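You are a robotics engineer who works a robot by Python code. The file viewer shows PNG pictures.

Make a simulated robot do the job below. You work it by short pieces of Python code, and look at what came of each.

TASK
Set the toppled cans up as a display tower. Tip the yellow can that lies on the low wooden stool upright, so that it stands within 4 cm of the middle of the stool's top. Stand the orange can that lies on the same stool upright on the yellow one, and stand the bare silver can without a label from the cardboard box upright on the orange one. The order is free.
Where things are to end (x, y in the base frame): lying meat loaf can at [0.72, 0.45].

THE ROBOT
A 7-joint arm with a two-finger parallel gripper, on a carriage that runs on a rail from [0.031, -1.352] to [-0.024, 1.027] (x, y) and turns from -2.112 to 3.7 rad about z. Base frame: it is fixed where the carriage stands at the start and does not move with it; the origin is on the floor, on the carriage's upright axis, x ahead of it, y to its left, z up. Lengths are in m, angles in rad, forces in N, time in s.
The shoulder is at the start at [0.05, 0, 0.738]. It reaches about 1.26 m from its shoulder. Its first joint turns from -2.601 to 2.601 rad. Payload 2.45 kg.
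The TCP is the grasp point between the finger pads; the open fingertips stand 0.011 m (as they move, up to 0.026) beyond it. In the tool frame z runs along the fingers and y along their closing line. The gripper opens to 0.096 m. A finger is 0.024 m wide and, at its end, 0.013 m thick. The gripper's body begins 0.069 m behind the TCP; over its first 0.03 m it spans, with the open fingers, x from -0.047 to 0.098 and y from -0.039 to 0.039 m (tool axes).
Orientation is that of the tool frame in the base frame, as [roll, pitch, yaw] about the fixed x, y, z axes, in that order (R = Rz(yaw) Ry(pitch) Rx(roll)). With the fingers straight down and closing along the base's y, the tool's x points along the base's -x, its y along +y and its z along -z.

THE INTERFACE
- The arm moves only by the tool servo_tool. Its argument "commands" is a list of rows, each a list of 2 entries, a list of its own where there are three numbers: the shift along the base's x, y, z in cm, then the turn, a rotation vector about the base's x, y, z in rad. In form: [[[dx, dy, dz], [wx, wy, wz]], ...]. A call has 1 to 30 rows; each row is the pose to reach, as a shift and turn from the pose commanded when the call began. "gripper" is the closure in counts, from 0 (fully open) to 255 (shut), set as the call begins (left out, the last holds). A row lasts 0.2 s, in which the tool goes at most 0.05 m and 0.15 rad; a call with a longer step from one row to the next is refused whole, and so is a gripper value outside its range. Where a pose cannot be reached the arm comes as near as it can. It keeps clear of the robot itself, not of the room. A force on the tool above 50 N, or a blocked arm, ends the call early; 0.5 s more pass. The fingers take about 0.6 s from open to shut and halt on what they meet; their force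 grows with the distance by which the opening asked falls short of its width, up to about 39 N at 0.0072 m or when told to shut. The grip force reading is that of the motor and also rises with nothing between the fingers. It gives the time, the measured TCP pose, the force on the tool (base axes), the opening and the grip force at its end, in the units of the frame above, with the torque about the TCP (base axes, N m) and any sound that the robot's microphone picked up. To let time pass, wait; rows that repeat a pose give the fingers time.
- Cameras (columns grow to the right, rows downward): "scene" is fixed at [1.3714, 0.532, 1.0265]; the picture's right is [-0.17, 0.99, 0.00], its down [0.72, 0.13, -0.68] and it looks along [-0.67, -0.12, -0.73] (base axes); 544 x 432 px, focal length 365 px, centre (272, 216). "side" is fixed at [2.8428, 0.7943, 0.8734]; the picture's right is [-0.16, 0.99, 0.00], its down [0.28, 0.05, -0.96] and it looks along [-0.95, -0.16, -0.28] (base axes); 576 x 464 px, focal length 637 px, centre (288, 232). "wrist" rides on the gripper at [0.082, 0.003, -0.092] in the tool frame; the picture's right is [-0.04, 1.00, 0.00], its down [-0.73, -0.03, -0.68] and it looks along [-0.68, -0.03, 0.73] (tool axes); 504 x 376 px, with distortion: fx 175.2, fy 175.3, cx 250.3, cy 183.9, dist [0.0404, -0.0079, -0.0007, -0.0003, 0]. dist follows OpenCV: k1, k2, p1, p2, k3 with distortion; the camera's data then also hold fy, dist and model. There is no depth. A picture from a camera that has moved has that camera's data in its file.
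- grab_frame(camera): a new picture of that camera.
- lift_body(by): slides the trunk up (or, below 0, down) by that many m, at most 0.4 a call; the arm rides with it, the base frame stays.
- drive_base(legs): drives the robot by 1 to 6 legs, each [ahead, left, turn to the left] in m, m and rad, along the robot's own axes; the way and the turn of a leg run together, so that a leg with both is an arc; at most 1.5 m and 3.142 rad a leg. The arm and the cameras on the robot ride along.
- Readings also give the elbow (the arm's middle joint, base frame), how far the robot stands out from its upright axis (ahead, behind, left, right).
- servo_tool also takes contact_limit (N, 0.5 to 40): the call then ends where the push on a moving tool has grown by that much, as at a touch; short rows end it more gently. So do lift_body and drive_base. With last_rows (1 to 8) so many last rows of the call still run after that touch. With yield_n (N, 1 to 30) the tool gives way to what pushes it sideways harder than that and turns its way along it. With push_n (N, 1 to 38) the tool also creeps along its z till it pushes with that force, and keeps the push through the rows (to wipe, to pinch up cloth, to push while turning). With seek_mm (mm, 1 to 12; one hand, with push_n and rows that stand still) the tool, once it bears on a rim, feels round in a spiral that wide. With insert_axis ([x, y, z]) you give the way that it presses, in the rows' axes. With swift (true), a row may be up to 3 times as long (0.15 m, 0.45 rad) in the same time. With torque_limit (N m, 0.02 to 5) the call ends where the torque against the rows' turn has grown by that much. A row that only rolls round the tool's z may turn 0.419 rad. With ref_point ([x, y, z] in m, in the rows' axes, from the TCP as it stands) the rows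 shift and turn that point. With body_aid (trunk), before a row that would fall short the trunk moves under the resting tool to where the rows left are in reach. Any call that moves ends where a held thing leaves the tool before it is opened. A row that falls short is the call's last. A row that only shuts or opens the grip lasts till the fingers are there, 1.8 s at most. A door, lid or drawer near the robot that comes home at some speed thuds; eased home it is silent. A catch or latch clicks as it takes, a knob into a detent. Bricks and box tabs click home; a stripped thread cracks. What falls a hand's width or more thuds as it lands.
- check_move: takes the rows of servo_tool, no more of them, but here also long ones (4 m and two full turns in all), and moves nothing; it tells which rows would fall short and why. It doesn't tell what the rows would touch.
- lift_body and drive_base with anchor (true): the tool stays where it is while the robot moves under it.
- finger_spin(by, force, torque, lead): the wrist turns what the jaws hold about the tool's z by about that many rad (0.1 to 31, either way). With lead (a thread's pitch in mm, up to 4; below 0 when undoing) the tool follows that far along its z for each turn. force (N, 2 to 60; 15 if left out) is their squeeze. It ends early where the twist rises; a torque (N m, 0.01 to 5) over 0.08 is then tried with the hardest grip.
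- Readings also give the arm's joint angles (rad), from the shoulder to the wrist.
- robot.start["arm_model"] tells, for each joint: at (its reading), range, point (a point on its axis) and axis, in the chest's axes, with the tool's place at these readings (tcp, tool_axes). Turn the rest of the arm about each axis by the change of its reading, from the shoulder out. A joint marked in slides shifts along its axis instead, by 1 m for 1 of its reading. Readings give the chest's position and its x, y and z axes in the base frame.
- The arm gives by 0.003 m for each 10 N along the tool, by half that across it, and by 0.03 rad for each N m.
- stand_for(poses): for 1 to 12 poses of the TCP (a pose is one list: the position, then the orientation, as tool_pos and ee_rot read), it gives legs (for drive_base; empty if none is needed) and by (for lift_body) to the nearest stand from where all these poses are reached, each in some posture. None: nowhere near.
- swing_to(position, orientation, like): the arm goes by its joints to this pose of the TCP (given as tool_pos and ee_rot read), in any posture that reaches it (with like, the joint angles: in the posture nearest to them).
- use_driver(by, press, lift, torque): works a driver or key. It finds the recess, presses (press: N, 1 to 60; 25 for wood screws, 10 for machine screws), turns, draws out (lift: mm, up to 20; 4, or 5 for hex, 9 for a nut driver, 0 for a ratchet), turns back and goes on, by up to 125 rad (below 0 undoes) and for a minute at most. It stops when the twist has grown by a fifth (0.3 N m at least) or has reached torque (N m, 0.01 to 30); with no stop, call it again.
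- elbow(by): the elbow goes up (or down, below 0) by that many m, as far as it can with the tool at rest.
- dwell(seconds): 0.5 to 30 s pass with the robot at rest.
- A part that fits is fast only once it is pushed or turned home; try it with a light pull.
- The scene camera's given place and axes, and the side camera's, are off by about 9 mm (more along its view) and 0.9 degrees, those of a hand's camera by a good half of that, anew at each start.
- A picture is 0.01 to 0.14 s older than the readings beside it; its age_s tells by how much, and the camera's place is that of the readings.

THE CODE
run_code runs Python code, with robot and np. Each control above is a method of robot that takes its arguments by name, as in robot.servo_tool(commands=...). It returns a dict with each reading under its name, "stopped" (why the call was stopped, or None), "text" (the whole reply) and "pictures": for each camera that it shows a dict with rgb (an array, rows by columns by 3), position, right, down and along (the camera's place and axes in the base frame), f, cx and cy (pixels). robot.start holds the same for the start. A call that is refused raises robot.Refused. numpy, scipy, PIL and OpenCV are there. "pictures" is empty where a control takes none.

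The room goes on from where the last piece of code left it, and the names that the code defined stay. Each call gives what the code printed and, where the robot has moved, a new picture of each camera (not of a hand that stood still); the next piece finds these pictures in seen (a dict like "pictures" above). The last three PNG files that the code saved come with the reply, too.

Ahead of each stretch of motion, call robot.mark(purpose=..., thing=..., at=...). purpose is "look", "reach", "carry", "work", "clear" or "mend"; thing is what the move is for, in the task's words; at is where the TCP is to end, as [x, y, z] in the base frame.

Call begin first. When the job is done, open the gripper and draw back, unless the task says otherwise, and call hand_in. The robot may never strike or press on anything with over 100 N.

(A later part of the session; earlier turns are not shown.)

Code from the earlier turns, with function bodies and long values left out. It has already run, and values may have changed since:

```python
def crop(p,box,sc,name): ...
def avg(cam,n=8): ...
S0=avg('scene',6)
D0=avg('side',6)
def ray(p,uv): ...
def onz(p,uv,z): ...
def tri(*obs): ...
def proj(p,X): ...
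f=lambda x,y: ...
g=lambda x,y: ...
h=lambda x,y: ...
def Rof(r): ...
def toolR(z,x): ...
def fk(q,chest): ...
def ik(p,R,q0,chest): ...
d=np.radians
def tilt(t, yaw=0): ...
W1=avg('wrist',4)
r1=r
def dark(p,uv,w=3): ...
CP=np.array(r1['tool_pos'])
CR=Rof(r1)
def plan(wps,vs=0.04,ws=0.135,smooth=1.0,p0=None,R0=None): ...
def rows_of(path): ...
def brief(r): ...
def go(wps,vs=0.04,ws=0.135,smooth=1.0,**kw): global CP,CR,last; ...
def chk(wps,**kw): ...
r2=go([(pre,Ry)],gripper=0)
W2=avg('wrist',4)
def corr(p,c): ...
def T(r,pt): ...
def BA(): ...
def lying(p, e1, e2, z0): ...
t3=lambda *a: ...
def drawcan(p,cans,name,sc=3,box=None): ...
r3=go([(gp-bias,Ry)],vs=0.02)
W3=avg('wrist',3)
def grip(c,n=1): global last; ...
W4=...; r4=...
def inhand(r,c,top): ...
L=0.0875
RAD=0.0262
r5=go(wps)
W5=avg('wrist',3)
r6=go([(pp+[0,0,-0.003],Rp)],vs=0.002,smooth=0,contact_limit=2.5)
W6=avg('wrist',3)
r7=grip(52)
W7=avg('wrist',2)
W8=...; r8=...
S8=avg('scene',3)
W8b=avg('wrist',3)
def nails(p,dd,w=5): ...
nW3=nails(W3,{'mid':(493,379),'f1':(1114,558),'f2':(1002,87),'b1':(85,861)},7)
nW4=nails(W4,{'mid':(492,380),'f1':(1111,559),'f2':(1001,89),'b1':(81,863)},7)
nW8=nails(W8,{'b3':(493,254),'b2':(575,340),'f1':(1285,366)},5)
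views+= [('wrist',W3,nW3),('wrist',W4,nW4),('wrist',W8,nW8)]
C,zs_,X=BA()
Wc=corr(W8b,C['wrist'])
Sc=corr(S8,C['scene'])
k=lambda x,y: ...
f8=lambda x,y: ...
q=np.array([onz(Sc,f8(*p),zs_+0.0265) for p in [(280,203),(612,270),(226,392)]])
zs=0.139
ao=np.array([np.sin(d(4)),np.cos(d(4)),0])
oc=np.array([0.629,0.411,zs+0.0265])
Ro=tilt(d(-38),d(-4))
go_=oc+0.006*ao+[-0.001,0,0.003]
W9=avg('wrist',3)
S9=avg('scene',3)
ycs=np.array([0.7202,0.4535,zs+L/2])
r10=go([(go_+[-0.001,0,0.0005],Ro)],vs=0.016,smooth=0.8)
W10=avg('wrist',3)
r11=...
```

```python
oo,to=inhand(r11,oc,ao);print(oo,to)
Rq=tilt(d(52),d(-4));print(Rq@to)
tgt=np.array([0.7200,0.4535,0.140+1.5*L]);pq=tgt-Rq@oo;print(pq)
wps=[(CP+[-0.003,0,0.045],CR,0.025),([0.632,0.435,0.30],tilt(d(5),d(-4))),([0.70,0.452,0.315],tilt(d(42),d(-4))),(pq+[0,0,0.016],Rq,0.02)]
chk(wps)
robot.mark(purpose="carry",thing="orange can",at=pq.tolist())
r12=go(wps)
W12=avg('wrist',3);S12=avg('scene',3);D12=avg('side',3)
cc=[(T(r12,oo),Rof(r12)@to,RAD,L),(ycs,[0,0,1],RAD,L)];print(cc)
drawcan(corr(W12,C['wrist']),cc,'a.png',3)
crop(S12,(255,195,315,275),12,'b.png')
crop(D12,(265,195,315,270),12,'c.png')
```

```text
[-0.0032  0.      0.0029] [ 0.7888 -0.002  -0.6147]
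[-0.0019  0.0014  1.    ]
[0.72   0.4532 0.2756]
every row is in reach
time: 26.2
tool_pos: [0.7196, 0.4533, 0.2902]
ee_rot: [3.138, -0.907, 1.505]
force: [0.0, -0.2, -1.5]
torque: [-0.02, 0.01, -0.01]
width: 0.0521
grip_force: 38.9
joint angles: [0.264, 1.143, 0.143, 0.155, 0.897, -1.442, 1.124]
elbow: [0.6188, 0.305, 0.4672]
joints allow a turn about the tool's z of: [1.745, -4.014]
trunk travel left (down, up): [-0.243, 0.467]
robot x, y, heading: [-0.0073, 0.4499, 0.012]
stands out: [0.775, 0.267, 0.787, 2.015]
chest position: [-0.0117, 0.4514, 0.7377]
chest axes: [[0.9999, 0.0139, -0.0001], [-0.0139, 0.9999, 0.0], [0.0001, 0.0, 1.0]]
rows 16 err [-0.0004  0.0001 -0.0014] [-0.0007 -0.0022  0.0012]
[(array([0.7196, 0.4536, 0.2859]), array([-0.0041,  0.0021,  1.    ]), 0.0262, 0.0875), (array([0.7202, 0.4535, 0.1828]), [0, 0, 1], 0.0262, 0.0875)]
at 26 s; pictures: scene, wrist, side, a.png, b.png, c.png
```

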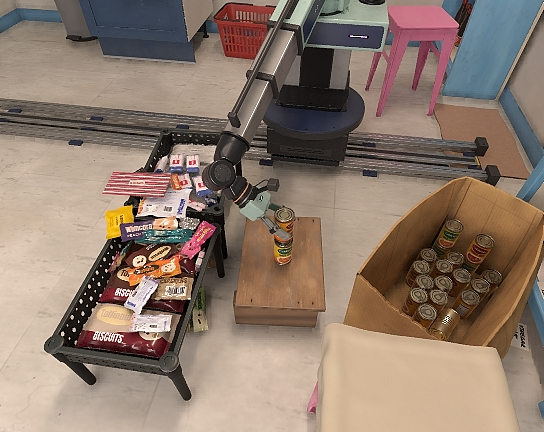

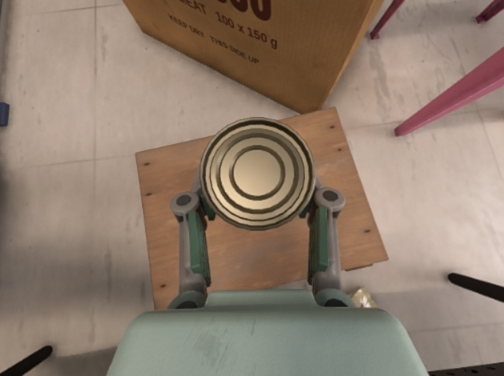

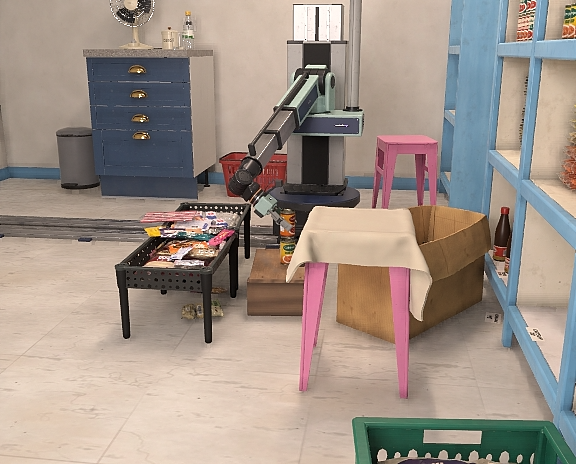

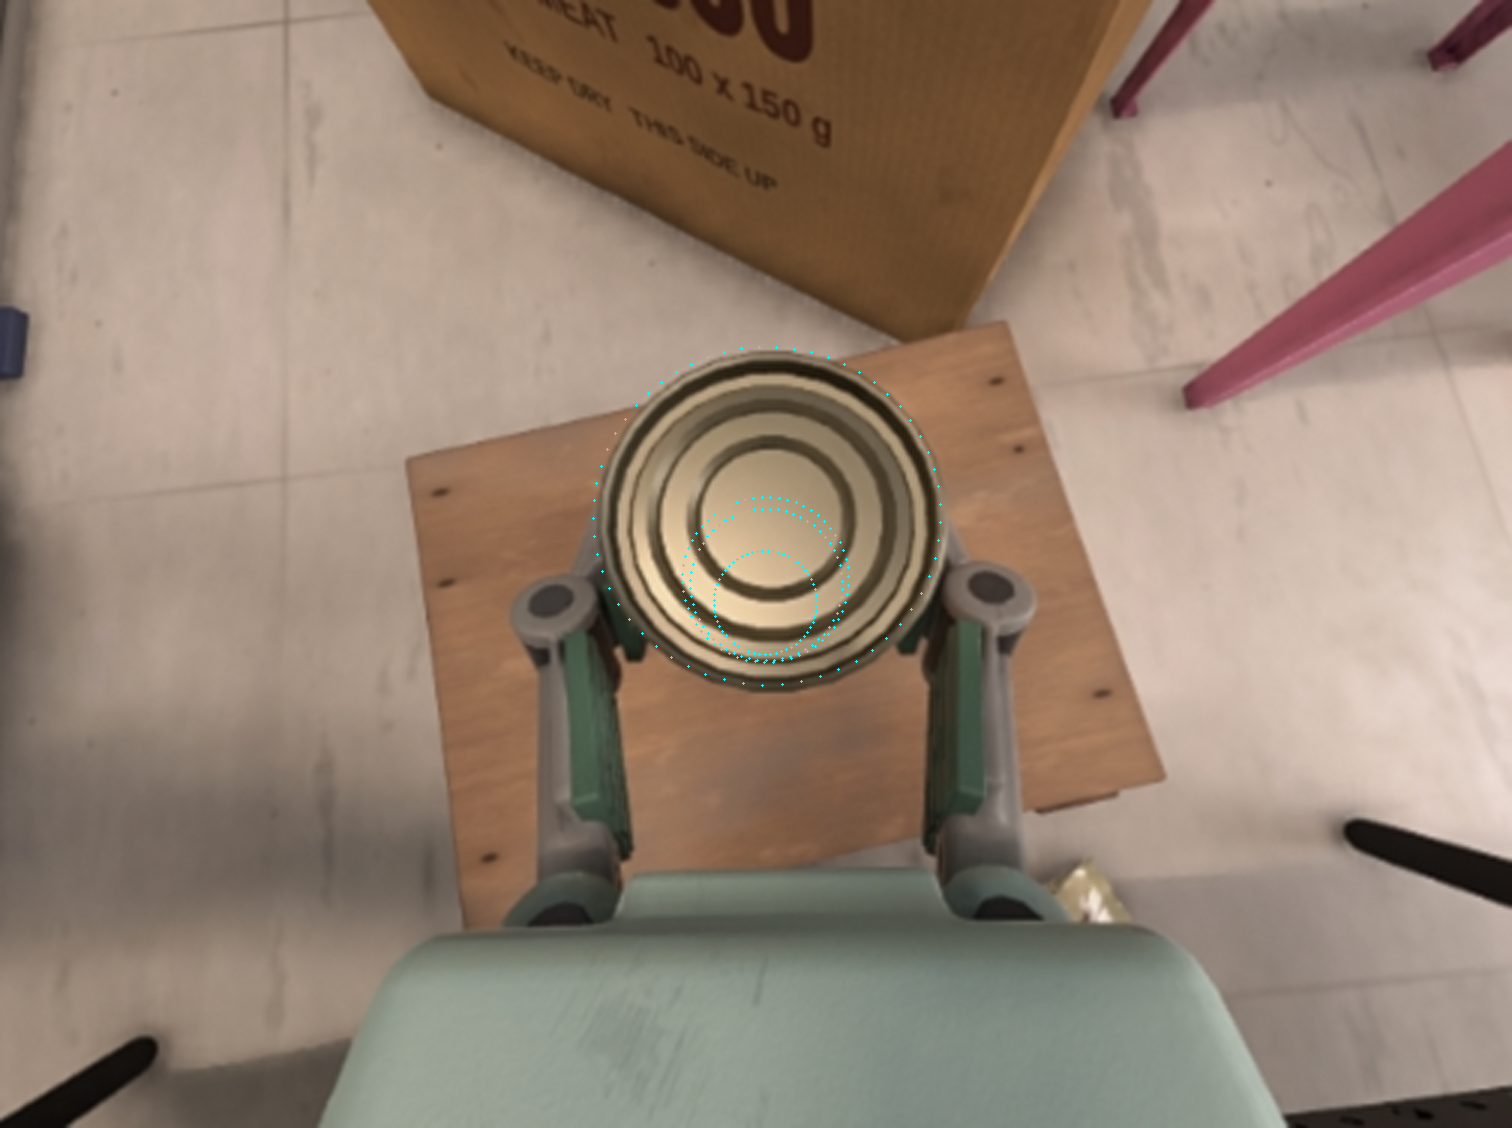

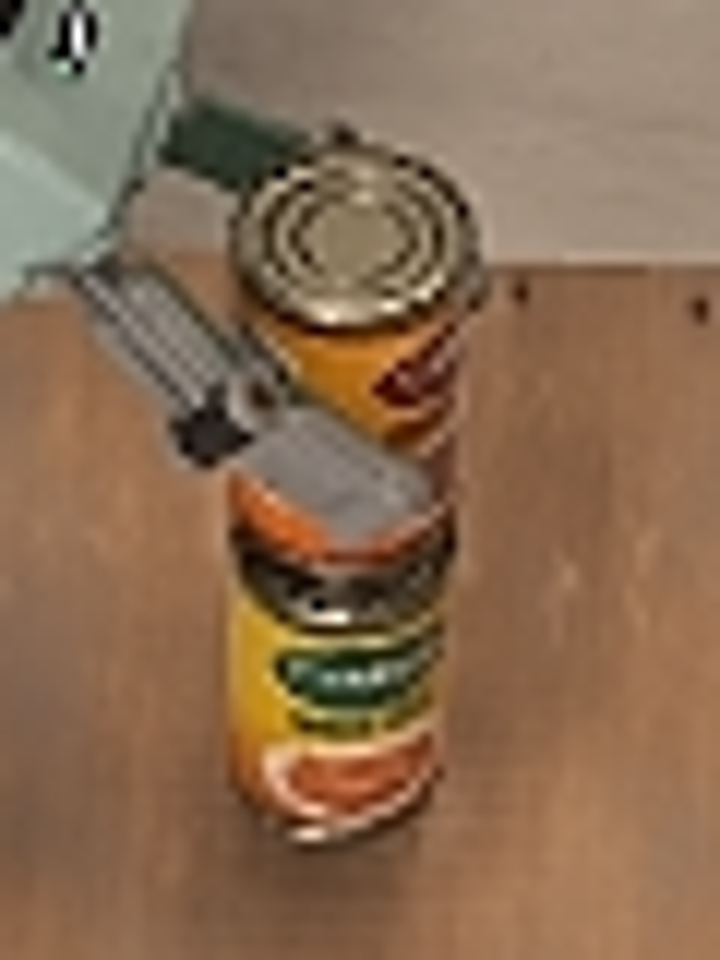

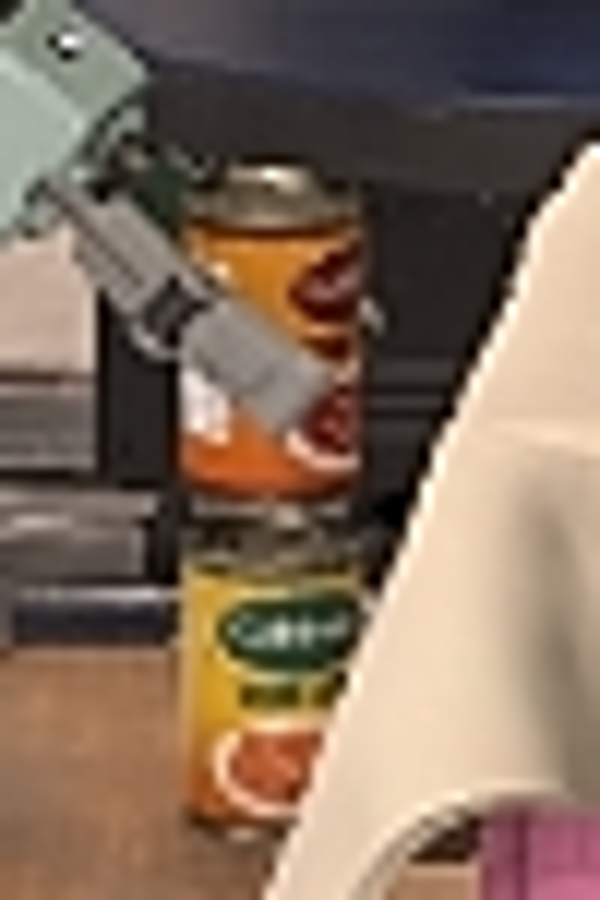

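```python
robot.mark(purpose="carry",thing="orange can",at=pq.tolist())
r13=go([(pq+[0.0003,0.0007,0.006],Rq,0.004),(pq+[0.0003,0.0007,-0.005],Rq)],vs=0.002,smooth=0,contact_limit=2.5)
print(T(r13,oo))
W13=avg('wrist',3);S13=avg('scene',3);D13=avg('side',3)
crop(S13,(255,195,315,275),12,'b.png')
crop(D13,(265,195,315,270),12,'c.png')
Sc=corr(S0,C['scene']);Dc=corr(D0,C['side'])
print('box back corner',tri((Sc,(468,177)),(Dc,(433,206))))
print('box right corner',tri((Sc,(545,213)),(Dc,(485,215))))
print('box left corner',tri((Sc,h(88,543)),(corr(W1,C['wrist']),(425.5,147.5))))
print('box feet',onz(corr(W12,C['wrist']),(428/3,97/3),0),onz(Dc,(220+465/4,190+526/4),0),onz(Dc,(220+720/4,190+618/4),0),onz(Dc,(220+1048/4,190+440/4),0))
for z in (0.033,0.06):
    q=np.array([onz(Sc,g(*p),z) for p in [(470,395),(705,530),(510,850),(255,705)]]);print('silver',q,q.mean(0))
print('rim',np.array([onz(Sc,h(*p),0.31) for p in [(640,60),(1020,240),(860,745),(715,905),(450,835),(88,543),(290,290),(560,80)]]))
print('cans',np.array([onz(Sc,h(*p),0.095) for p in [(437,733),(395,652),(493,660),(652,660),(702,602),(762,557),(425,585),(517,592),(610,552),(405,510),(522,508),(443,448),(575,465)]]))
print('cloth',tri((Sc,(326,324)),(Dc,(314,207))),tri((Sc,(497,348)),(Dc,(409,209))))
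crop(S13,(390,260,490,360),10,'a.png')
```

```text
time: 28.2
tool_pos: [0.7202, 0.4533, 0.275]
ee_rot: [3.136, -0.904, 1.505]
force: [-0.2, 0.1, 1.3]
torque: [0.01, -0.05, 0.01]
width: 0.0521
grip_force: 38.9
joint angles: [0.262, 1.126, 0.147, 0.159, 0.899, -1.431, 1.11]
elbow: [0.6243, 0.3038, 0.4547]
joints allow a turn about the tool's z of: [1.745, -4.014]
trunk travel left (down, up): [-0.243, 0.467]
robot x, y, heading: [-0.0073, 0.4499, 0.012]
stands out: [0.775, 0.267, 0.787, 2.015]
chest position: [-0.0118, 0.4514, 0.7376]
chest axes: [[0.9999, 0.0139, 0.0], [-0.0139, 0.9999, 0.0], [0.0, 0.0, 1.0]]
stopped in row 8: the force on the tool changed by as much as was asked; the commanded pose now lies on the row's line, as far along as the tool got
rows 9 err [-0.0001 -0.0006  0.0044] [-0.0038 -0.0032 -0.0004]
[0.7202 0.4536 0.2707]
box back corner (array([0.443 , 0.9649, 0.3026]), [0.0011857047623303842, 0.0011857047623304558])
box right corner (array([0.5645, 1.1396, 0.3068]), [0.00024099990161937865, 0.00024099990161911093])
box left corner (array([0.8549, 0.6466, 0.3068]), [0.000724415502792103, 0.0007244155027920334])
box feet [0.4651 0.946  0.    ] [0.8846 0.6456 0.    ] [1.0238 0.8538 0.    ] [ 0.6063  1.1503 -0.    ]
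silver [[0.7366 0.9466 0.033 ]
 [0.7601 0.9909 0.033 ]
 [0.84   0.9409 0.033 ]
 [0.8175 0.8939 0.033 ]] [0.7885 0.9431 0.033 ]
silver [[0.7537 0.9353 0.06  ]
 [0.7765 0.9784 0.06  ]
 [0.8542 0.9298 0.06  ]
 [0.8324 0.884  0.06  ]] [0.8042 0.9319 0.06  ]
rim [[0.4534 0.9591 0.31  ]
 [0.5688 1.1339 0.31  ]
 [0.8996 0.9723 0.31  ]
 [0.9845 0.897  0.31  ]
 [0.9734 0.796  0.31  ]
 [0.8565 0.6467 0.31  ]
 [0.6783 0.7466 0.31  ]
 [0.4807 0.9099 0.31  ]]
cans [[0.795  0.8749 0.095 ]
 [0.7464 0.8564 0.095 ]
 [0.7414 0.9114 0.095 ]
 [0.7247 1.0013 0.095 ]
 [0.6787 1.0374 0.095 ]
 [0.639  1.0793 0.095 ]
 [0.6966 0.8779 0.095 ]
 [0.6916 0.931  0.095 ]
 [0.6521 0.9899 0.095 ]
 [0.6433 0.8713 0.095 ]
 [0.6285 0.9421 0.095 ]
 [0.5901 0.8992 0.095 ]
 [0.5885 0.9792 0.095 ]]
cloth (array([1.056 , 0.5806, 0.4302]), [0.004369060449066606, 0.004369060449066548]) (array([1.0501, 0.8557, 0.435 ]), [0.0006487478183537949, 0.0006487478183533712])
at 28 s; pictures: scene, wrist, side, b.png, c.png, a.png
```

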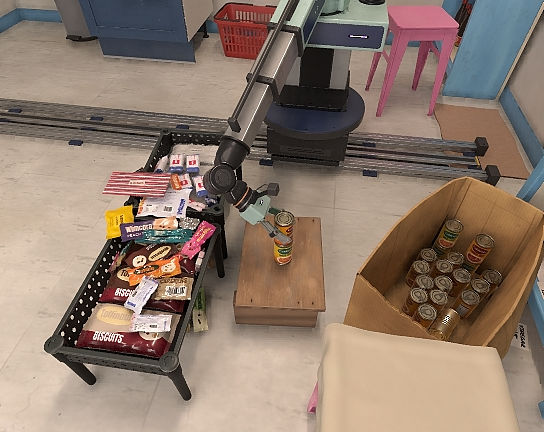

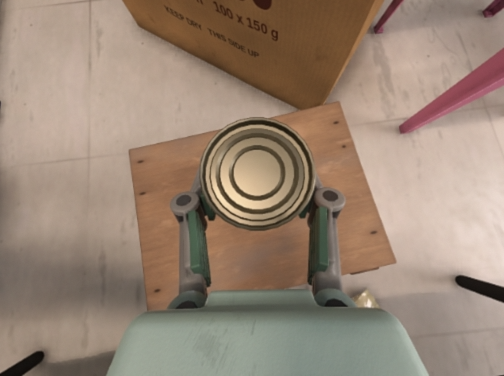

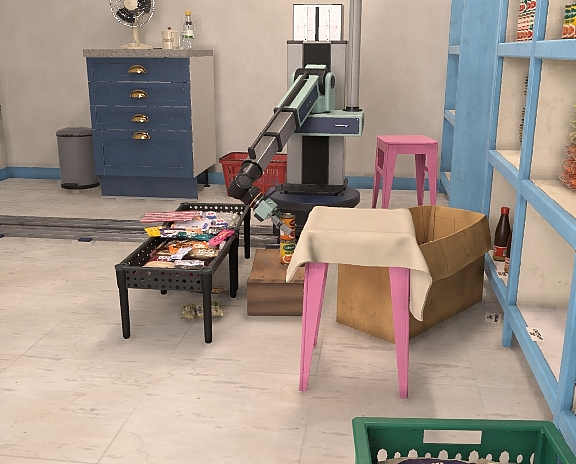

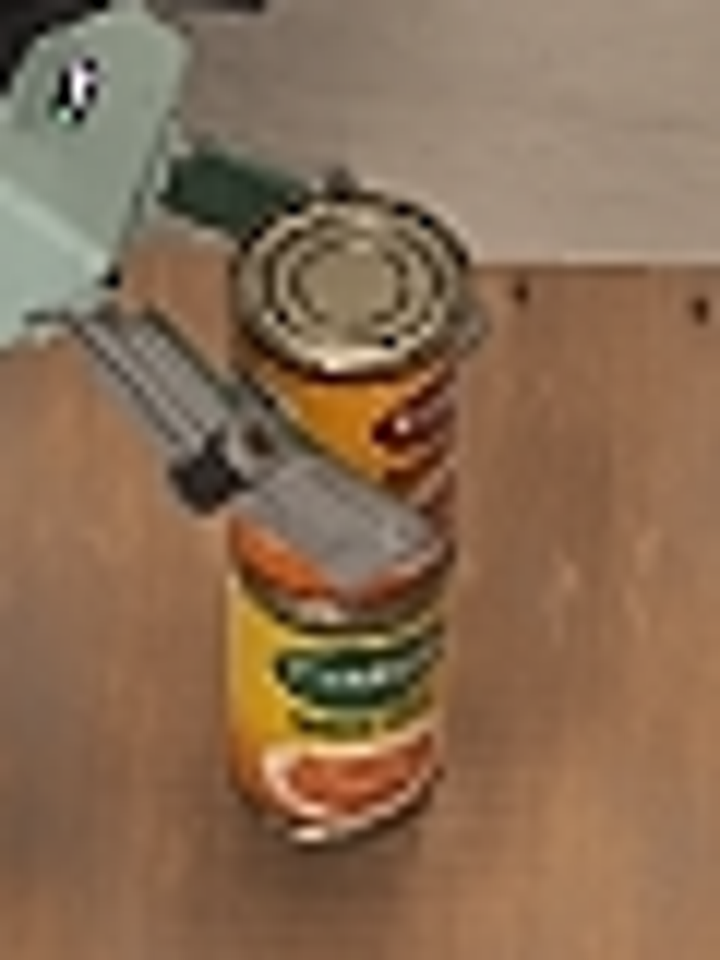

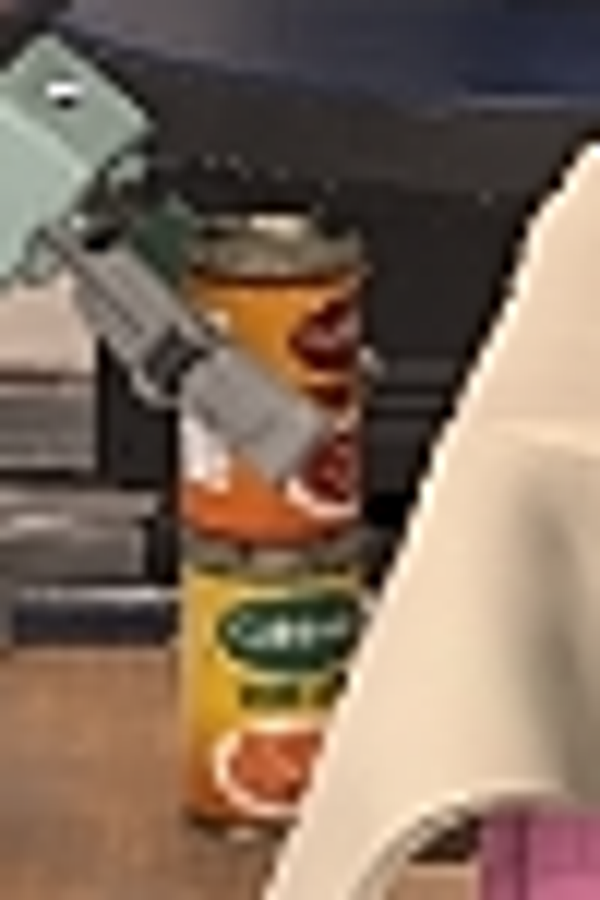

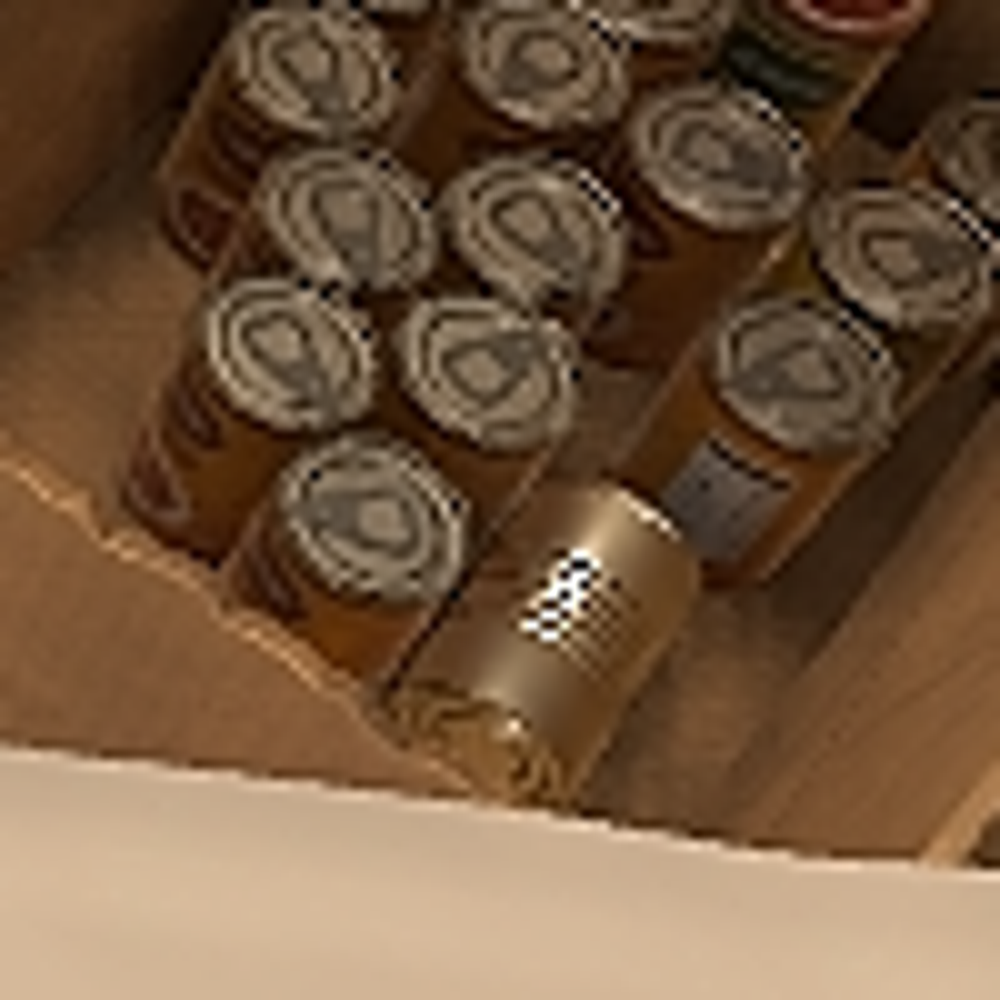

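```python
k2=lambda x,y:(390+x/10,260+y/10)
Sc=corr(S13,C['scene'])
for z0 in (0.007,0.095):
    print(lying(Sc,[k2(520,490),k2(390,690)],[k2(700,580),k2(570,795)],z0))
print('shelf',onz(Dc,(496,292),0),onz(Dc,(555,430),0),onz(Sc,(522,200),0.1),onz(Sc,(535,290),0))
u_=np.array([np.cos(d(-33)),np.sin(d(-33)),0]);n_=np.array([-u_[1],u_[0],0])
sc=np.array([0.842,0.905,0.1215])
drawcan(Sc,[(sc,u_,RAD,L)],'a.png',10,(390,260,490,360))
Rs_=tilt(d(-35),d(57));print(Rs_)
pre=sc-0.16*Rs_[:,2]-0.008*n_
back=CP-0.07*CR[:,2]
wps=[(back,CR,0.022),(back+[0,0.0,0.065],tilt(d(42),d(2)),0.035),([0.725,0.55,0.41],tilt(d(15),d(22))),([0.745,0.88,0.39],tilt(d(-28),d(52))),(pre,Rs_,0.035)]
path=plan(wps,vs=0.046);print(len(path));chk(wps,vs=0.046)
ch=np.array(r13['chest position']);q=np.array(r13['joint angles'])
for p,R in path:
    q=ik(p,R,q,ch);print(p,p-0.2166*R[:,2],q)
```

```text
(array([0.788 , 0.9423, 0.0328]), array([ 0.8497, -0.5273,  0.    ]), np.float64(0.025845135667162913), array([ 0.0345, -0.0345,  0.0334, -0.0334]))
(array([0.8393, 0.906 , 0.1186]), array([ 0.8497, -0.5273,  0.    ]), np.float64(0.02359691997174617), array([ 0.0315, -0.0315,  0.0305, -0.0305]))
shelf [ 0.5154  1.2126 -0.    ] [1.4272 1.2153 0.    ] [0.2795 1.2541 0.1   ] [0.5942 1.2589 0.    ]
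[[-0.687   0.5446  0.481 ]
 [ 0.4461  0.8387 -0.3124]
 [-0.5736  0.     -0.8192]]
23
every row is in reach
[0.7199 0.449  0.2784] [0.7075 0.2792 0.4124] [ 0.2518  1.1309  0.1518  0.1518  0.8957 -1.4335  1.1124]
[0.7189 0.4361 0.2886] [0.7065 0.2663 0.4226] [ 0.2702  1.1443  0.1508  0.1508  0.888  -1.4549  1.1124]
[0.7177 0.4188 0.3022] [0.7053 0.2491 0.4362] [ 0.2945  1.1626  0.1497  0.1497  0.8782 -1.4837  1.1124]
[0.7166 0.4045 0.3194] [0.7059 0.2367 0.456 ] [ 0.3111  1.1889  0.1478  0.1478  0.8539 -1.5121  1.1175]
[0.7162 0.3986 0.3468] [0.7118 0.239  0.4932] [ 0.3055  1.2376  0.1436  0.1436  0.7883 -1.5407  1.1354]
[0.7167 0.4064 0.375 ] [0.7211 0.2614 0.5359] [ 0.2714  1.2935  0.1384  0.1384  0.694  -1.559   1.1545]
[0.7181 0.4318 0.3891] [0.7298 0.3047 0.5641] [ 0.2091  1.3301  0.1339  0.1339  0.5981 -1.5476  1.1644]
[0.7202 0.4667 0.3953] [0.737  0.3602 0.5832] [ 0.1298  1.355   0.1306  0.1306  0.4987 -1.5223  1.176 ]
[0.7222 0.5017 0.4015] [0.7421 0.4174 0.6   ] [ 0.0484  1.3779  0.129   0.129   0.3959 -1.5038  1.1931]
[0.7243 0.5378 0.4068] [0.7445 0.4763 0.6135] [-0.0352  1.3969  0.1287  0.1287  0.2923 -1.4876  1.2135]
[0.7268 0.5789 0.4079] [0.7411 0.5385 0.6203] [-0.1232  1.4066  0.1289  0.1289  0.1958 -1.4525  1.2373]
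[0.7295 0.6243 0.4055] [0.7327 0.6028 0.621 ] [-0.2145  1.4082  0.1301  0.1301  0.102  -1.4023  1.2673]
[0.7323 0.6701 0.4027] [0.7227 0.6666 0.6191] [-0.3045  1.4071  0.1335  0.1335  0.0025 -1.3597  1.302 ]
[0.7351 0.716  0.3999] [0.7114 0.7294 0.6148] [-0.3916  1.4038  0.1392  0.1392 -0.1022 -1.3273  1.3386]
[0.7378 0.7613 0.3972] [0.6993 0.7904 0.6083] [-0.4738  1.3986  0.147   0.147  -0.2094 -1.3051  1.3742]
[0.7406 0.8072 0.3944] [0.6863 0.8506 0.5996] [-0.552   1.3914  0.1567  0.1567 -0.3195 -1.2918  1.407 ]
[0.7434 0.8517 0.3904] [0.6734 0.9073 0.5877] [-0.6225  1.3814  0.168   0.168  -0.4266 -1.2846  1.4345]
[0.7465 0.8837 0.3747] [0.6651 0.9461 0.5654] [-0.6681  1.3585  0.1784  0.1784 -0.502  -1.2664  1.4591]
[0.75   0.9019 0.346 ] [0.6621 0.9664 0.5331] [-0.6901  1.3233  0.1871  0.1871 -0.5438 -1.233   1.4862]
[0.7536 0.9174 0.3148] [0.6602 0.9831 0.4988] [-0.7073  1.2869  0.1961  0.1961 -0.5804 -1.1989  1.5149]
[0.7571 0.9328 0.2836] [0.6583 0.9996 0.4644] [-0.7239  1.252   0.2057  0.2057 -0.6183 -1.1676  1.5446]
[0.7598 0.9444 0.2603] [0.6569 1.0119 0.4386] [-0.736   1.2269  0.2133  0.2133 -0.6474 -1.146   1.5673]
[0.7607 0.9483 0.2526] [0.6565 1.0159 0.43  ] [-0.74    1.2187  0.2159  0.2159 -0.6573 -1.1392  1.575 ]
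at 28 s; pictures: scene, wrist, side, a.png
```

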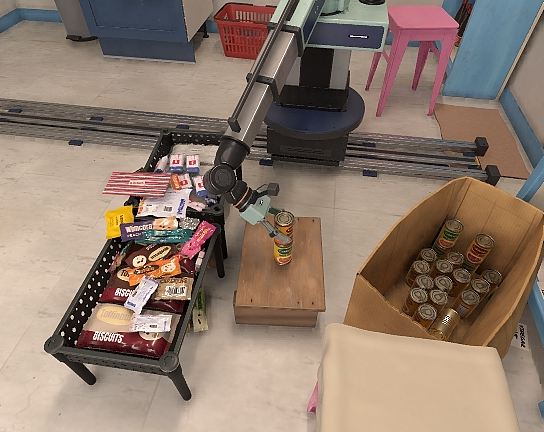

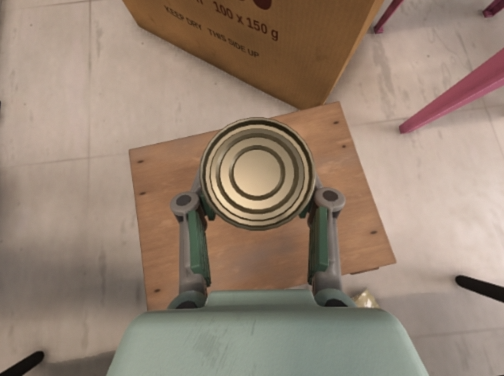

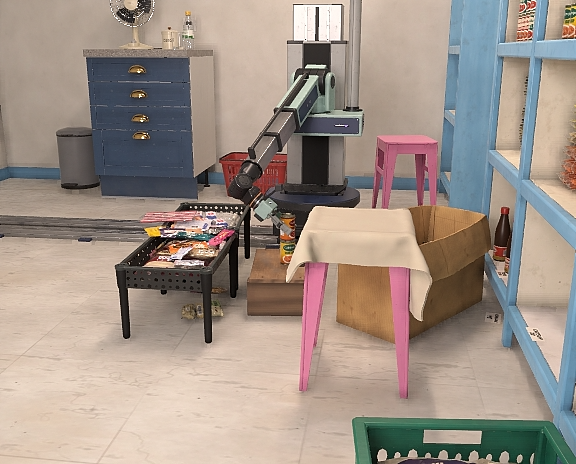

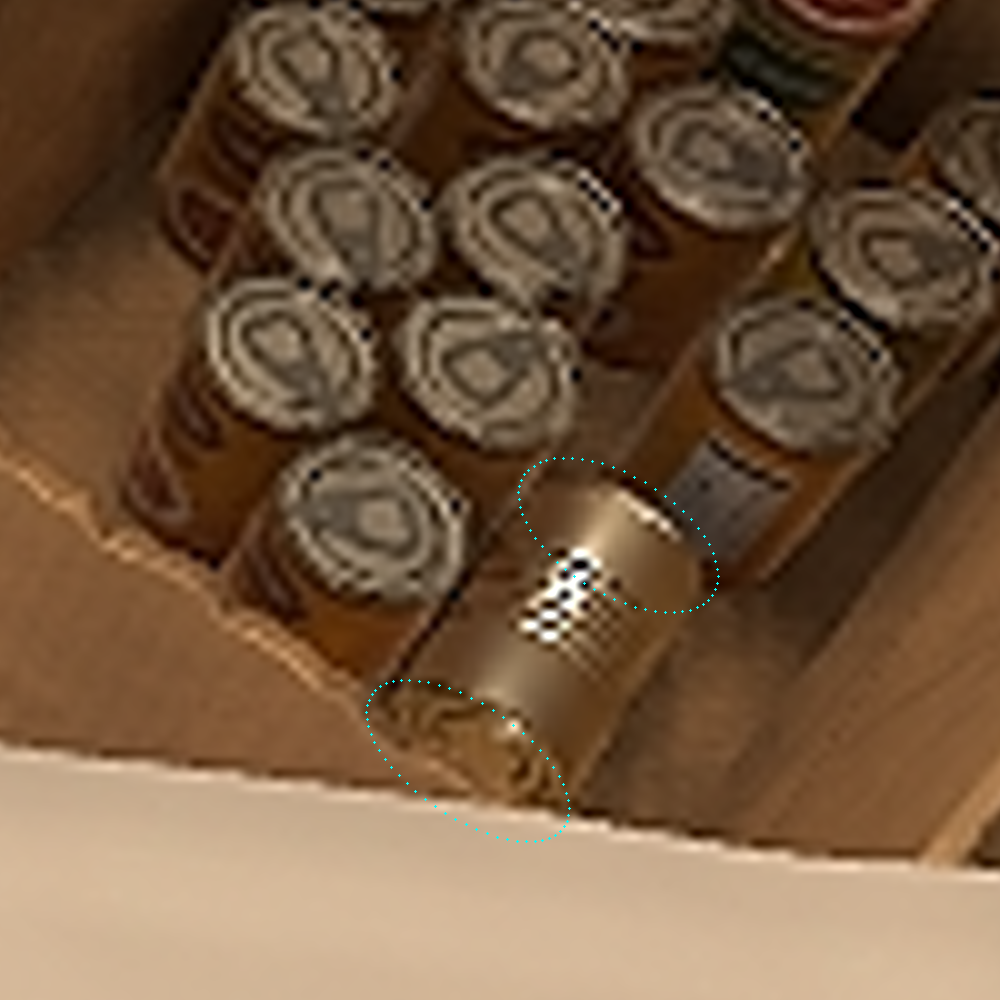

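```python
wps=[(back,CR,0.022),(back+[0,0.0,0.065],tilt(d(42),d(4)),0.035),([0.755,0.50,0.385],tilt(d(-5),d(57)))]
chk(wps)
for p,R in plan(wps): print(p,p+0.02*R[:,2])
robot.mark(purpose="clear",thing="orange can",at=back.tolist())
r14=grip(52)
if r14['width']>0.07:
    r15=go(wps)
    W15=avg('wrist',3);S15=avg('scene',3);D15=avg('side',3)
    crop(S15,(255,195,315,275),12,'b.png')
    crop(D15,(240,130,500,280),4,'c.png')
    ocs=np.array([0.7202,0.4536,0.2707])
    drawcan(corr(W15,C['wrist']),[(ocs,[0,0,1],RAD,L),(ycs,[0,0,1],RAD,L)],'a.png',2)
```

```text
every row is in reach
[0.7199 0.4495 0.278 ] [0.7211 0.4651 0.2657]
[0.7191 0.4379 0.2872] [0.7202 0.4536 0.2748]
[0.7179 0.4217 0.2999] [0.719  0.4374 0.2875]
[0.7168 0.4069 0.3148] [0.7178 0.4225 0.3023]
[0.7163 0.3994 0.3383] [0.7167 0.4144 0.3251]
[0.7166 0.3995 0.3666] [0.7161 0.4134 0.3523]
[0.7189 0.4054 0.3818] [0.7176 0.418  0.3663]
[0.7227 0.4155 0.3836] [0.7211 0.4267 0.3671]
[0.7268 0.4262 0.3838] [0.725  0.436  0.3664]
[0.7308 0.4368 0.3839] [0.729  0.445  0.3658]
[0.7349 0.4474 0.3841] [0.7332 0.4541 0.3653]
[0.739  0.4581 0.3843] [0.7376 0.4632 0.365 ]
[0.743  0.4687 0.3845] [0.7422 0.4722 0.3648]
[0.7471 0.4794 0.3847] [0.7469 0.4813 0.3647]
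[0.7512 0.4899 0.3848] [0.7517 0.4904 0.3648]
[0.754  0.4975 0.385 ] [0.7553 0.4968 0.365 ]
[0.755 0.5   0.385] [0.7565 0.4991 0.3651]
time: 29.0
tool_pos: [0.7202, 0.4533, 0.275]
ee_rot: [3.136, -0.904, 1.505]
force: [0.5, -0.1, 0.1]
mean force: [-0.12, -0.07, 0.11]
torque: [0.01, -0.02, 0.01]
width: 0.0761
grip_force: 0.1
joint angles: [0.262, 1.126, 0.147, 0.159, 0.899, -1.431, 1.11]
elbow: [0.6186, 0.3042, 0.4494]
joints allow a turn about the tool's z of: [1.745, -4.014]
trunk travel left (down, up): [-0.243, 0.467]
robot x, y, heading: [-0.0073, 0.4499, 0.012]
stands out: [0.788, 0.267, 0.787, 2.015]
chest position: [-0.0118, 0.4514, 0.7377]
chest axes: [[0.9999, 0.0139, 0.0], [-0.0139, 0.9999, 0.0], [0.0, 0.0, 1.0]]
time: 32.8
tool_pos: [0.7559, 0.5, 0.3869]
ee_rot: [-3.14, 0.086, 2.564]
force: [0.2, 0.9, 0.1]
torque: [0.0, -0.02, -0.03]
width: 0.0761
grip_force: 0.1
joint angles: [-0.07, 1.381, 0.122, 0.134, -0.056, -1.314, 0.674]
elbow: [0.6435, 0.5047, 0.6207]
joints allow a turn about the tool's z of: [2.269, -3.665]
trunk travel left (down, up): [-0.243, 0.467]
robot x, y, heading: [-0.0073, 0.4499, 0.012]
stands out: [0.809, 0.267, 0.787, 2.015]
chest position: [-0.0118, 0.4514, 0.7377]
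chest axes: [[0.9999, 0.0139, 0.0], [-0.0139, 0.9999, 0.0], [0.0, 0.0, 1.0]]
rows 17 err [0.0009 0.     0.0019] [-0.0006  0.0019 -0.0018]
at 33 s; pictures: scene, wrist, side, b.png, c.png, a.png
```

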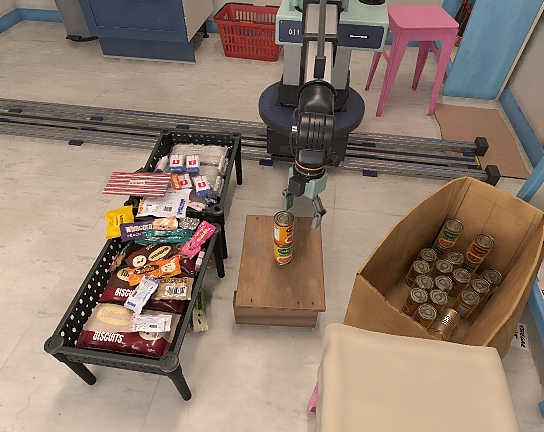

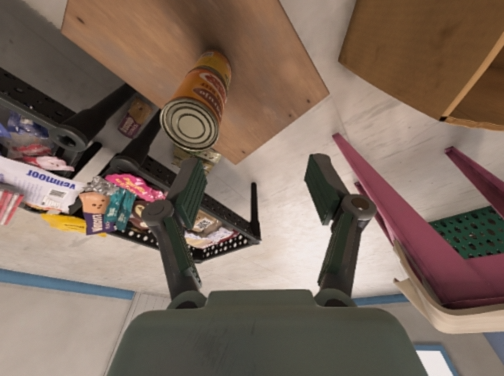

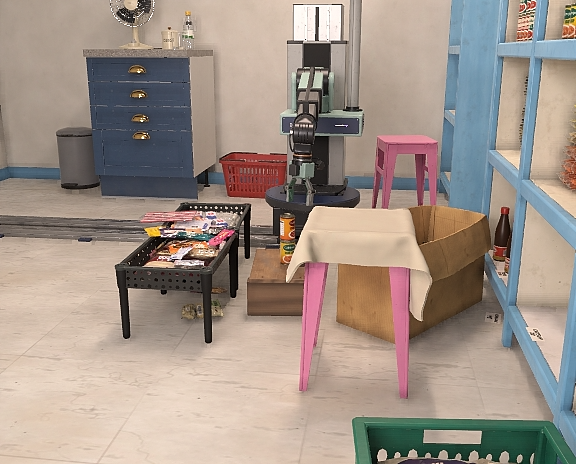

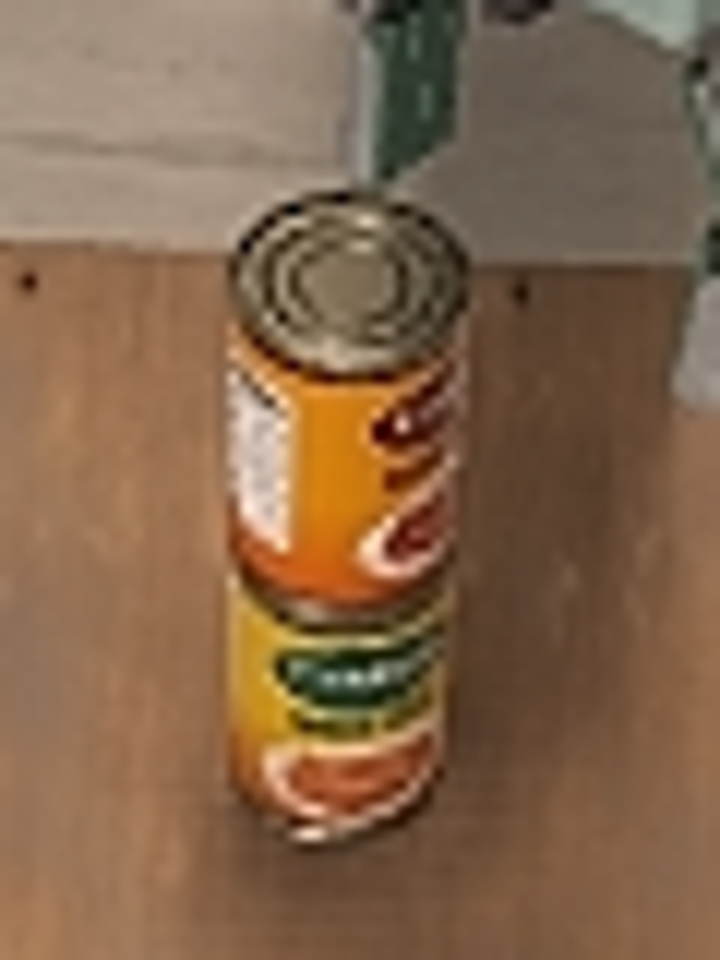

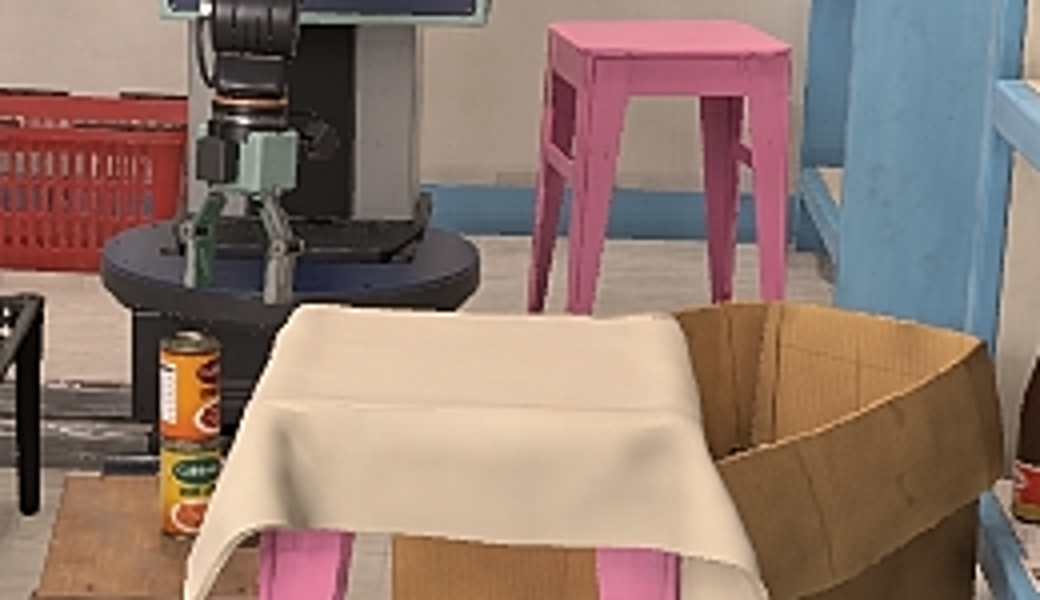

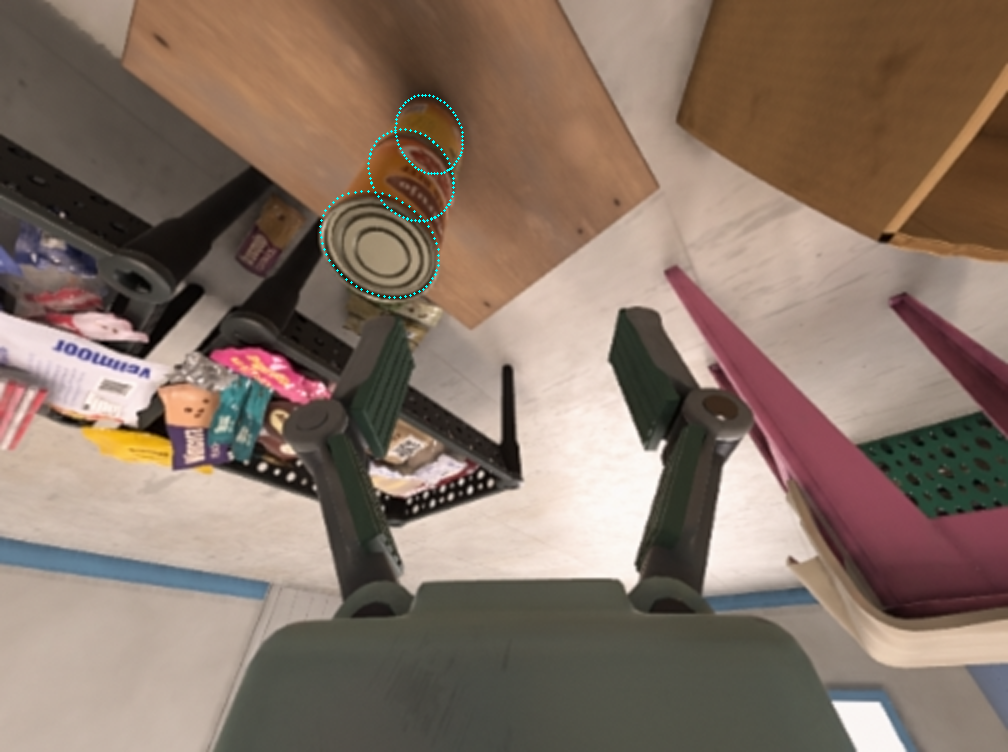

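```python
legs_=[onz(Sc,uv,0) for uv in [(379,116),(430,114)]];print(legs_)
print(tri((Sc,(397,29)),(Dc,(388,144))),tri((Sc,(458,28)),(Dc,(438,142))))
if max(p[0] for p in legs_)<-0.3:
    robot.mark(purpose="reach",thing="bare silver can",at=[0.789,0.942,0.036])
    r16=robot.drive_base(legs=[[-0.004,0.44,0]]);print(r16['text'])
    CP=np.array(r16['tool_pos']);CR=Rof(r16)
    W16=avg('wrist',5);S16=avg('scene',3);D16=avg('side',3)
    crop(W16,(130,0,380,190),6,'a.png')
```

```text
[array([-0.3546,  0.781 ,  0.    ]), array([-0.4236,  1.04  ,  0.    ])]
(array([-0.3956,  0.7778,  0.4105]), [0.008088133134933567, 0.008088133134933721]) (array([-0.4115,  1.0266,  0.4258]), [0.005004088095559708, 0.005004088095559906])
time: 35.5
tool_pos: [0.7469, 0.9256, 0.3875]
ee_rot: [-3.14, 0.086, 2.554]
force: [0.6, 0.0, 0.9]
torque: [0.02, 0.01, -0.01]
width: 0.0761
grip_force: 0.2
joint angles: [-0.07, 1.381, 0.122, 0.134, -0.056, -1.314, 0.674]
elbow: [0.6332, 0.9301, 0.6197]
trunk travel left (down, up): [-0.243, 0.467]
robot x, y, heading: [-0.0212, 0.8829, 0.009]
stands out: [0.809, 0.267, 0.355, 2.449]
chest position: [-0.0204, 0.8839, 0.737]
chest axes: [[1.0, 0.0046, 0.0], [-0.0046, 1.0, 0.0], [0.0, 0.0, 1.0]]
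at 36 s; pictures: scene, wrist, side, a.png
```

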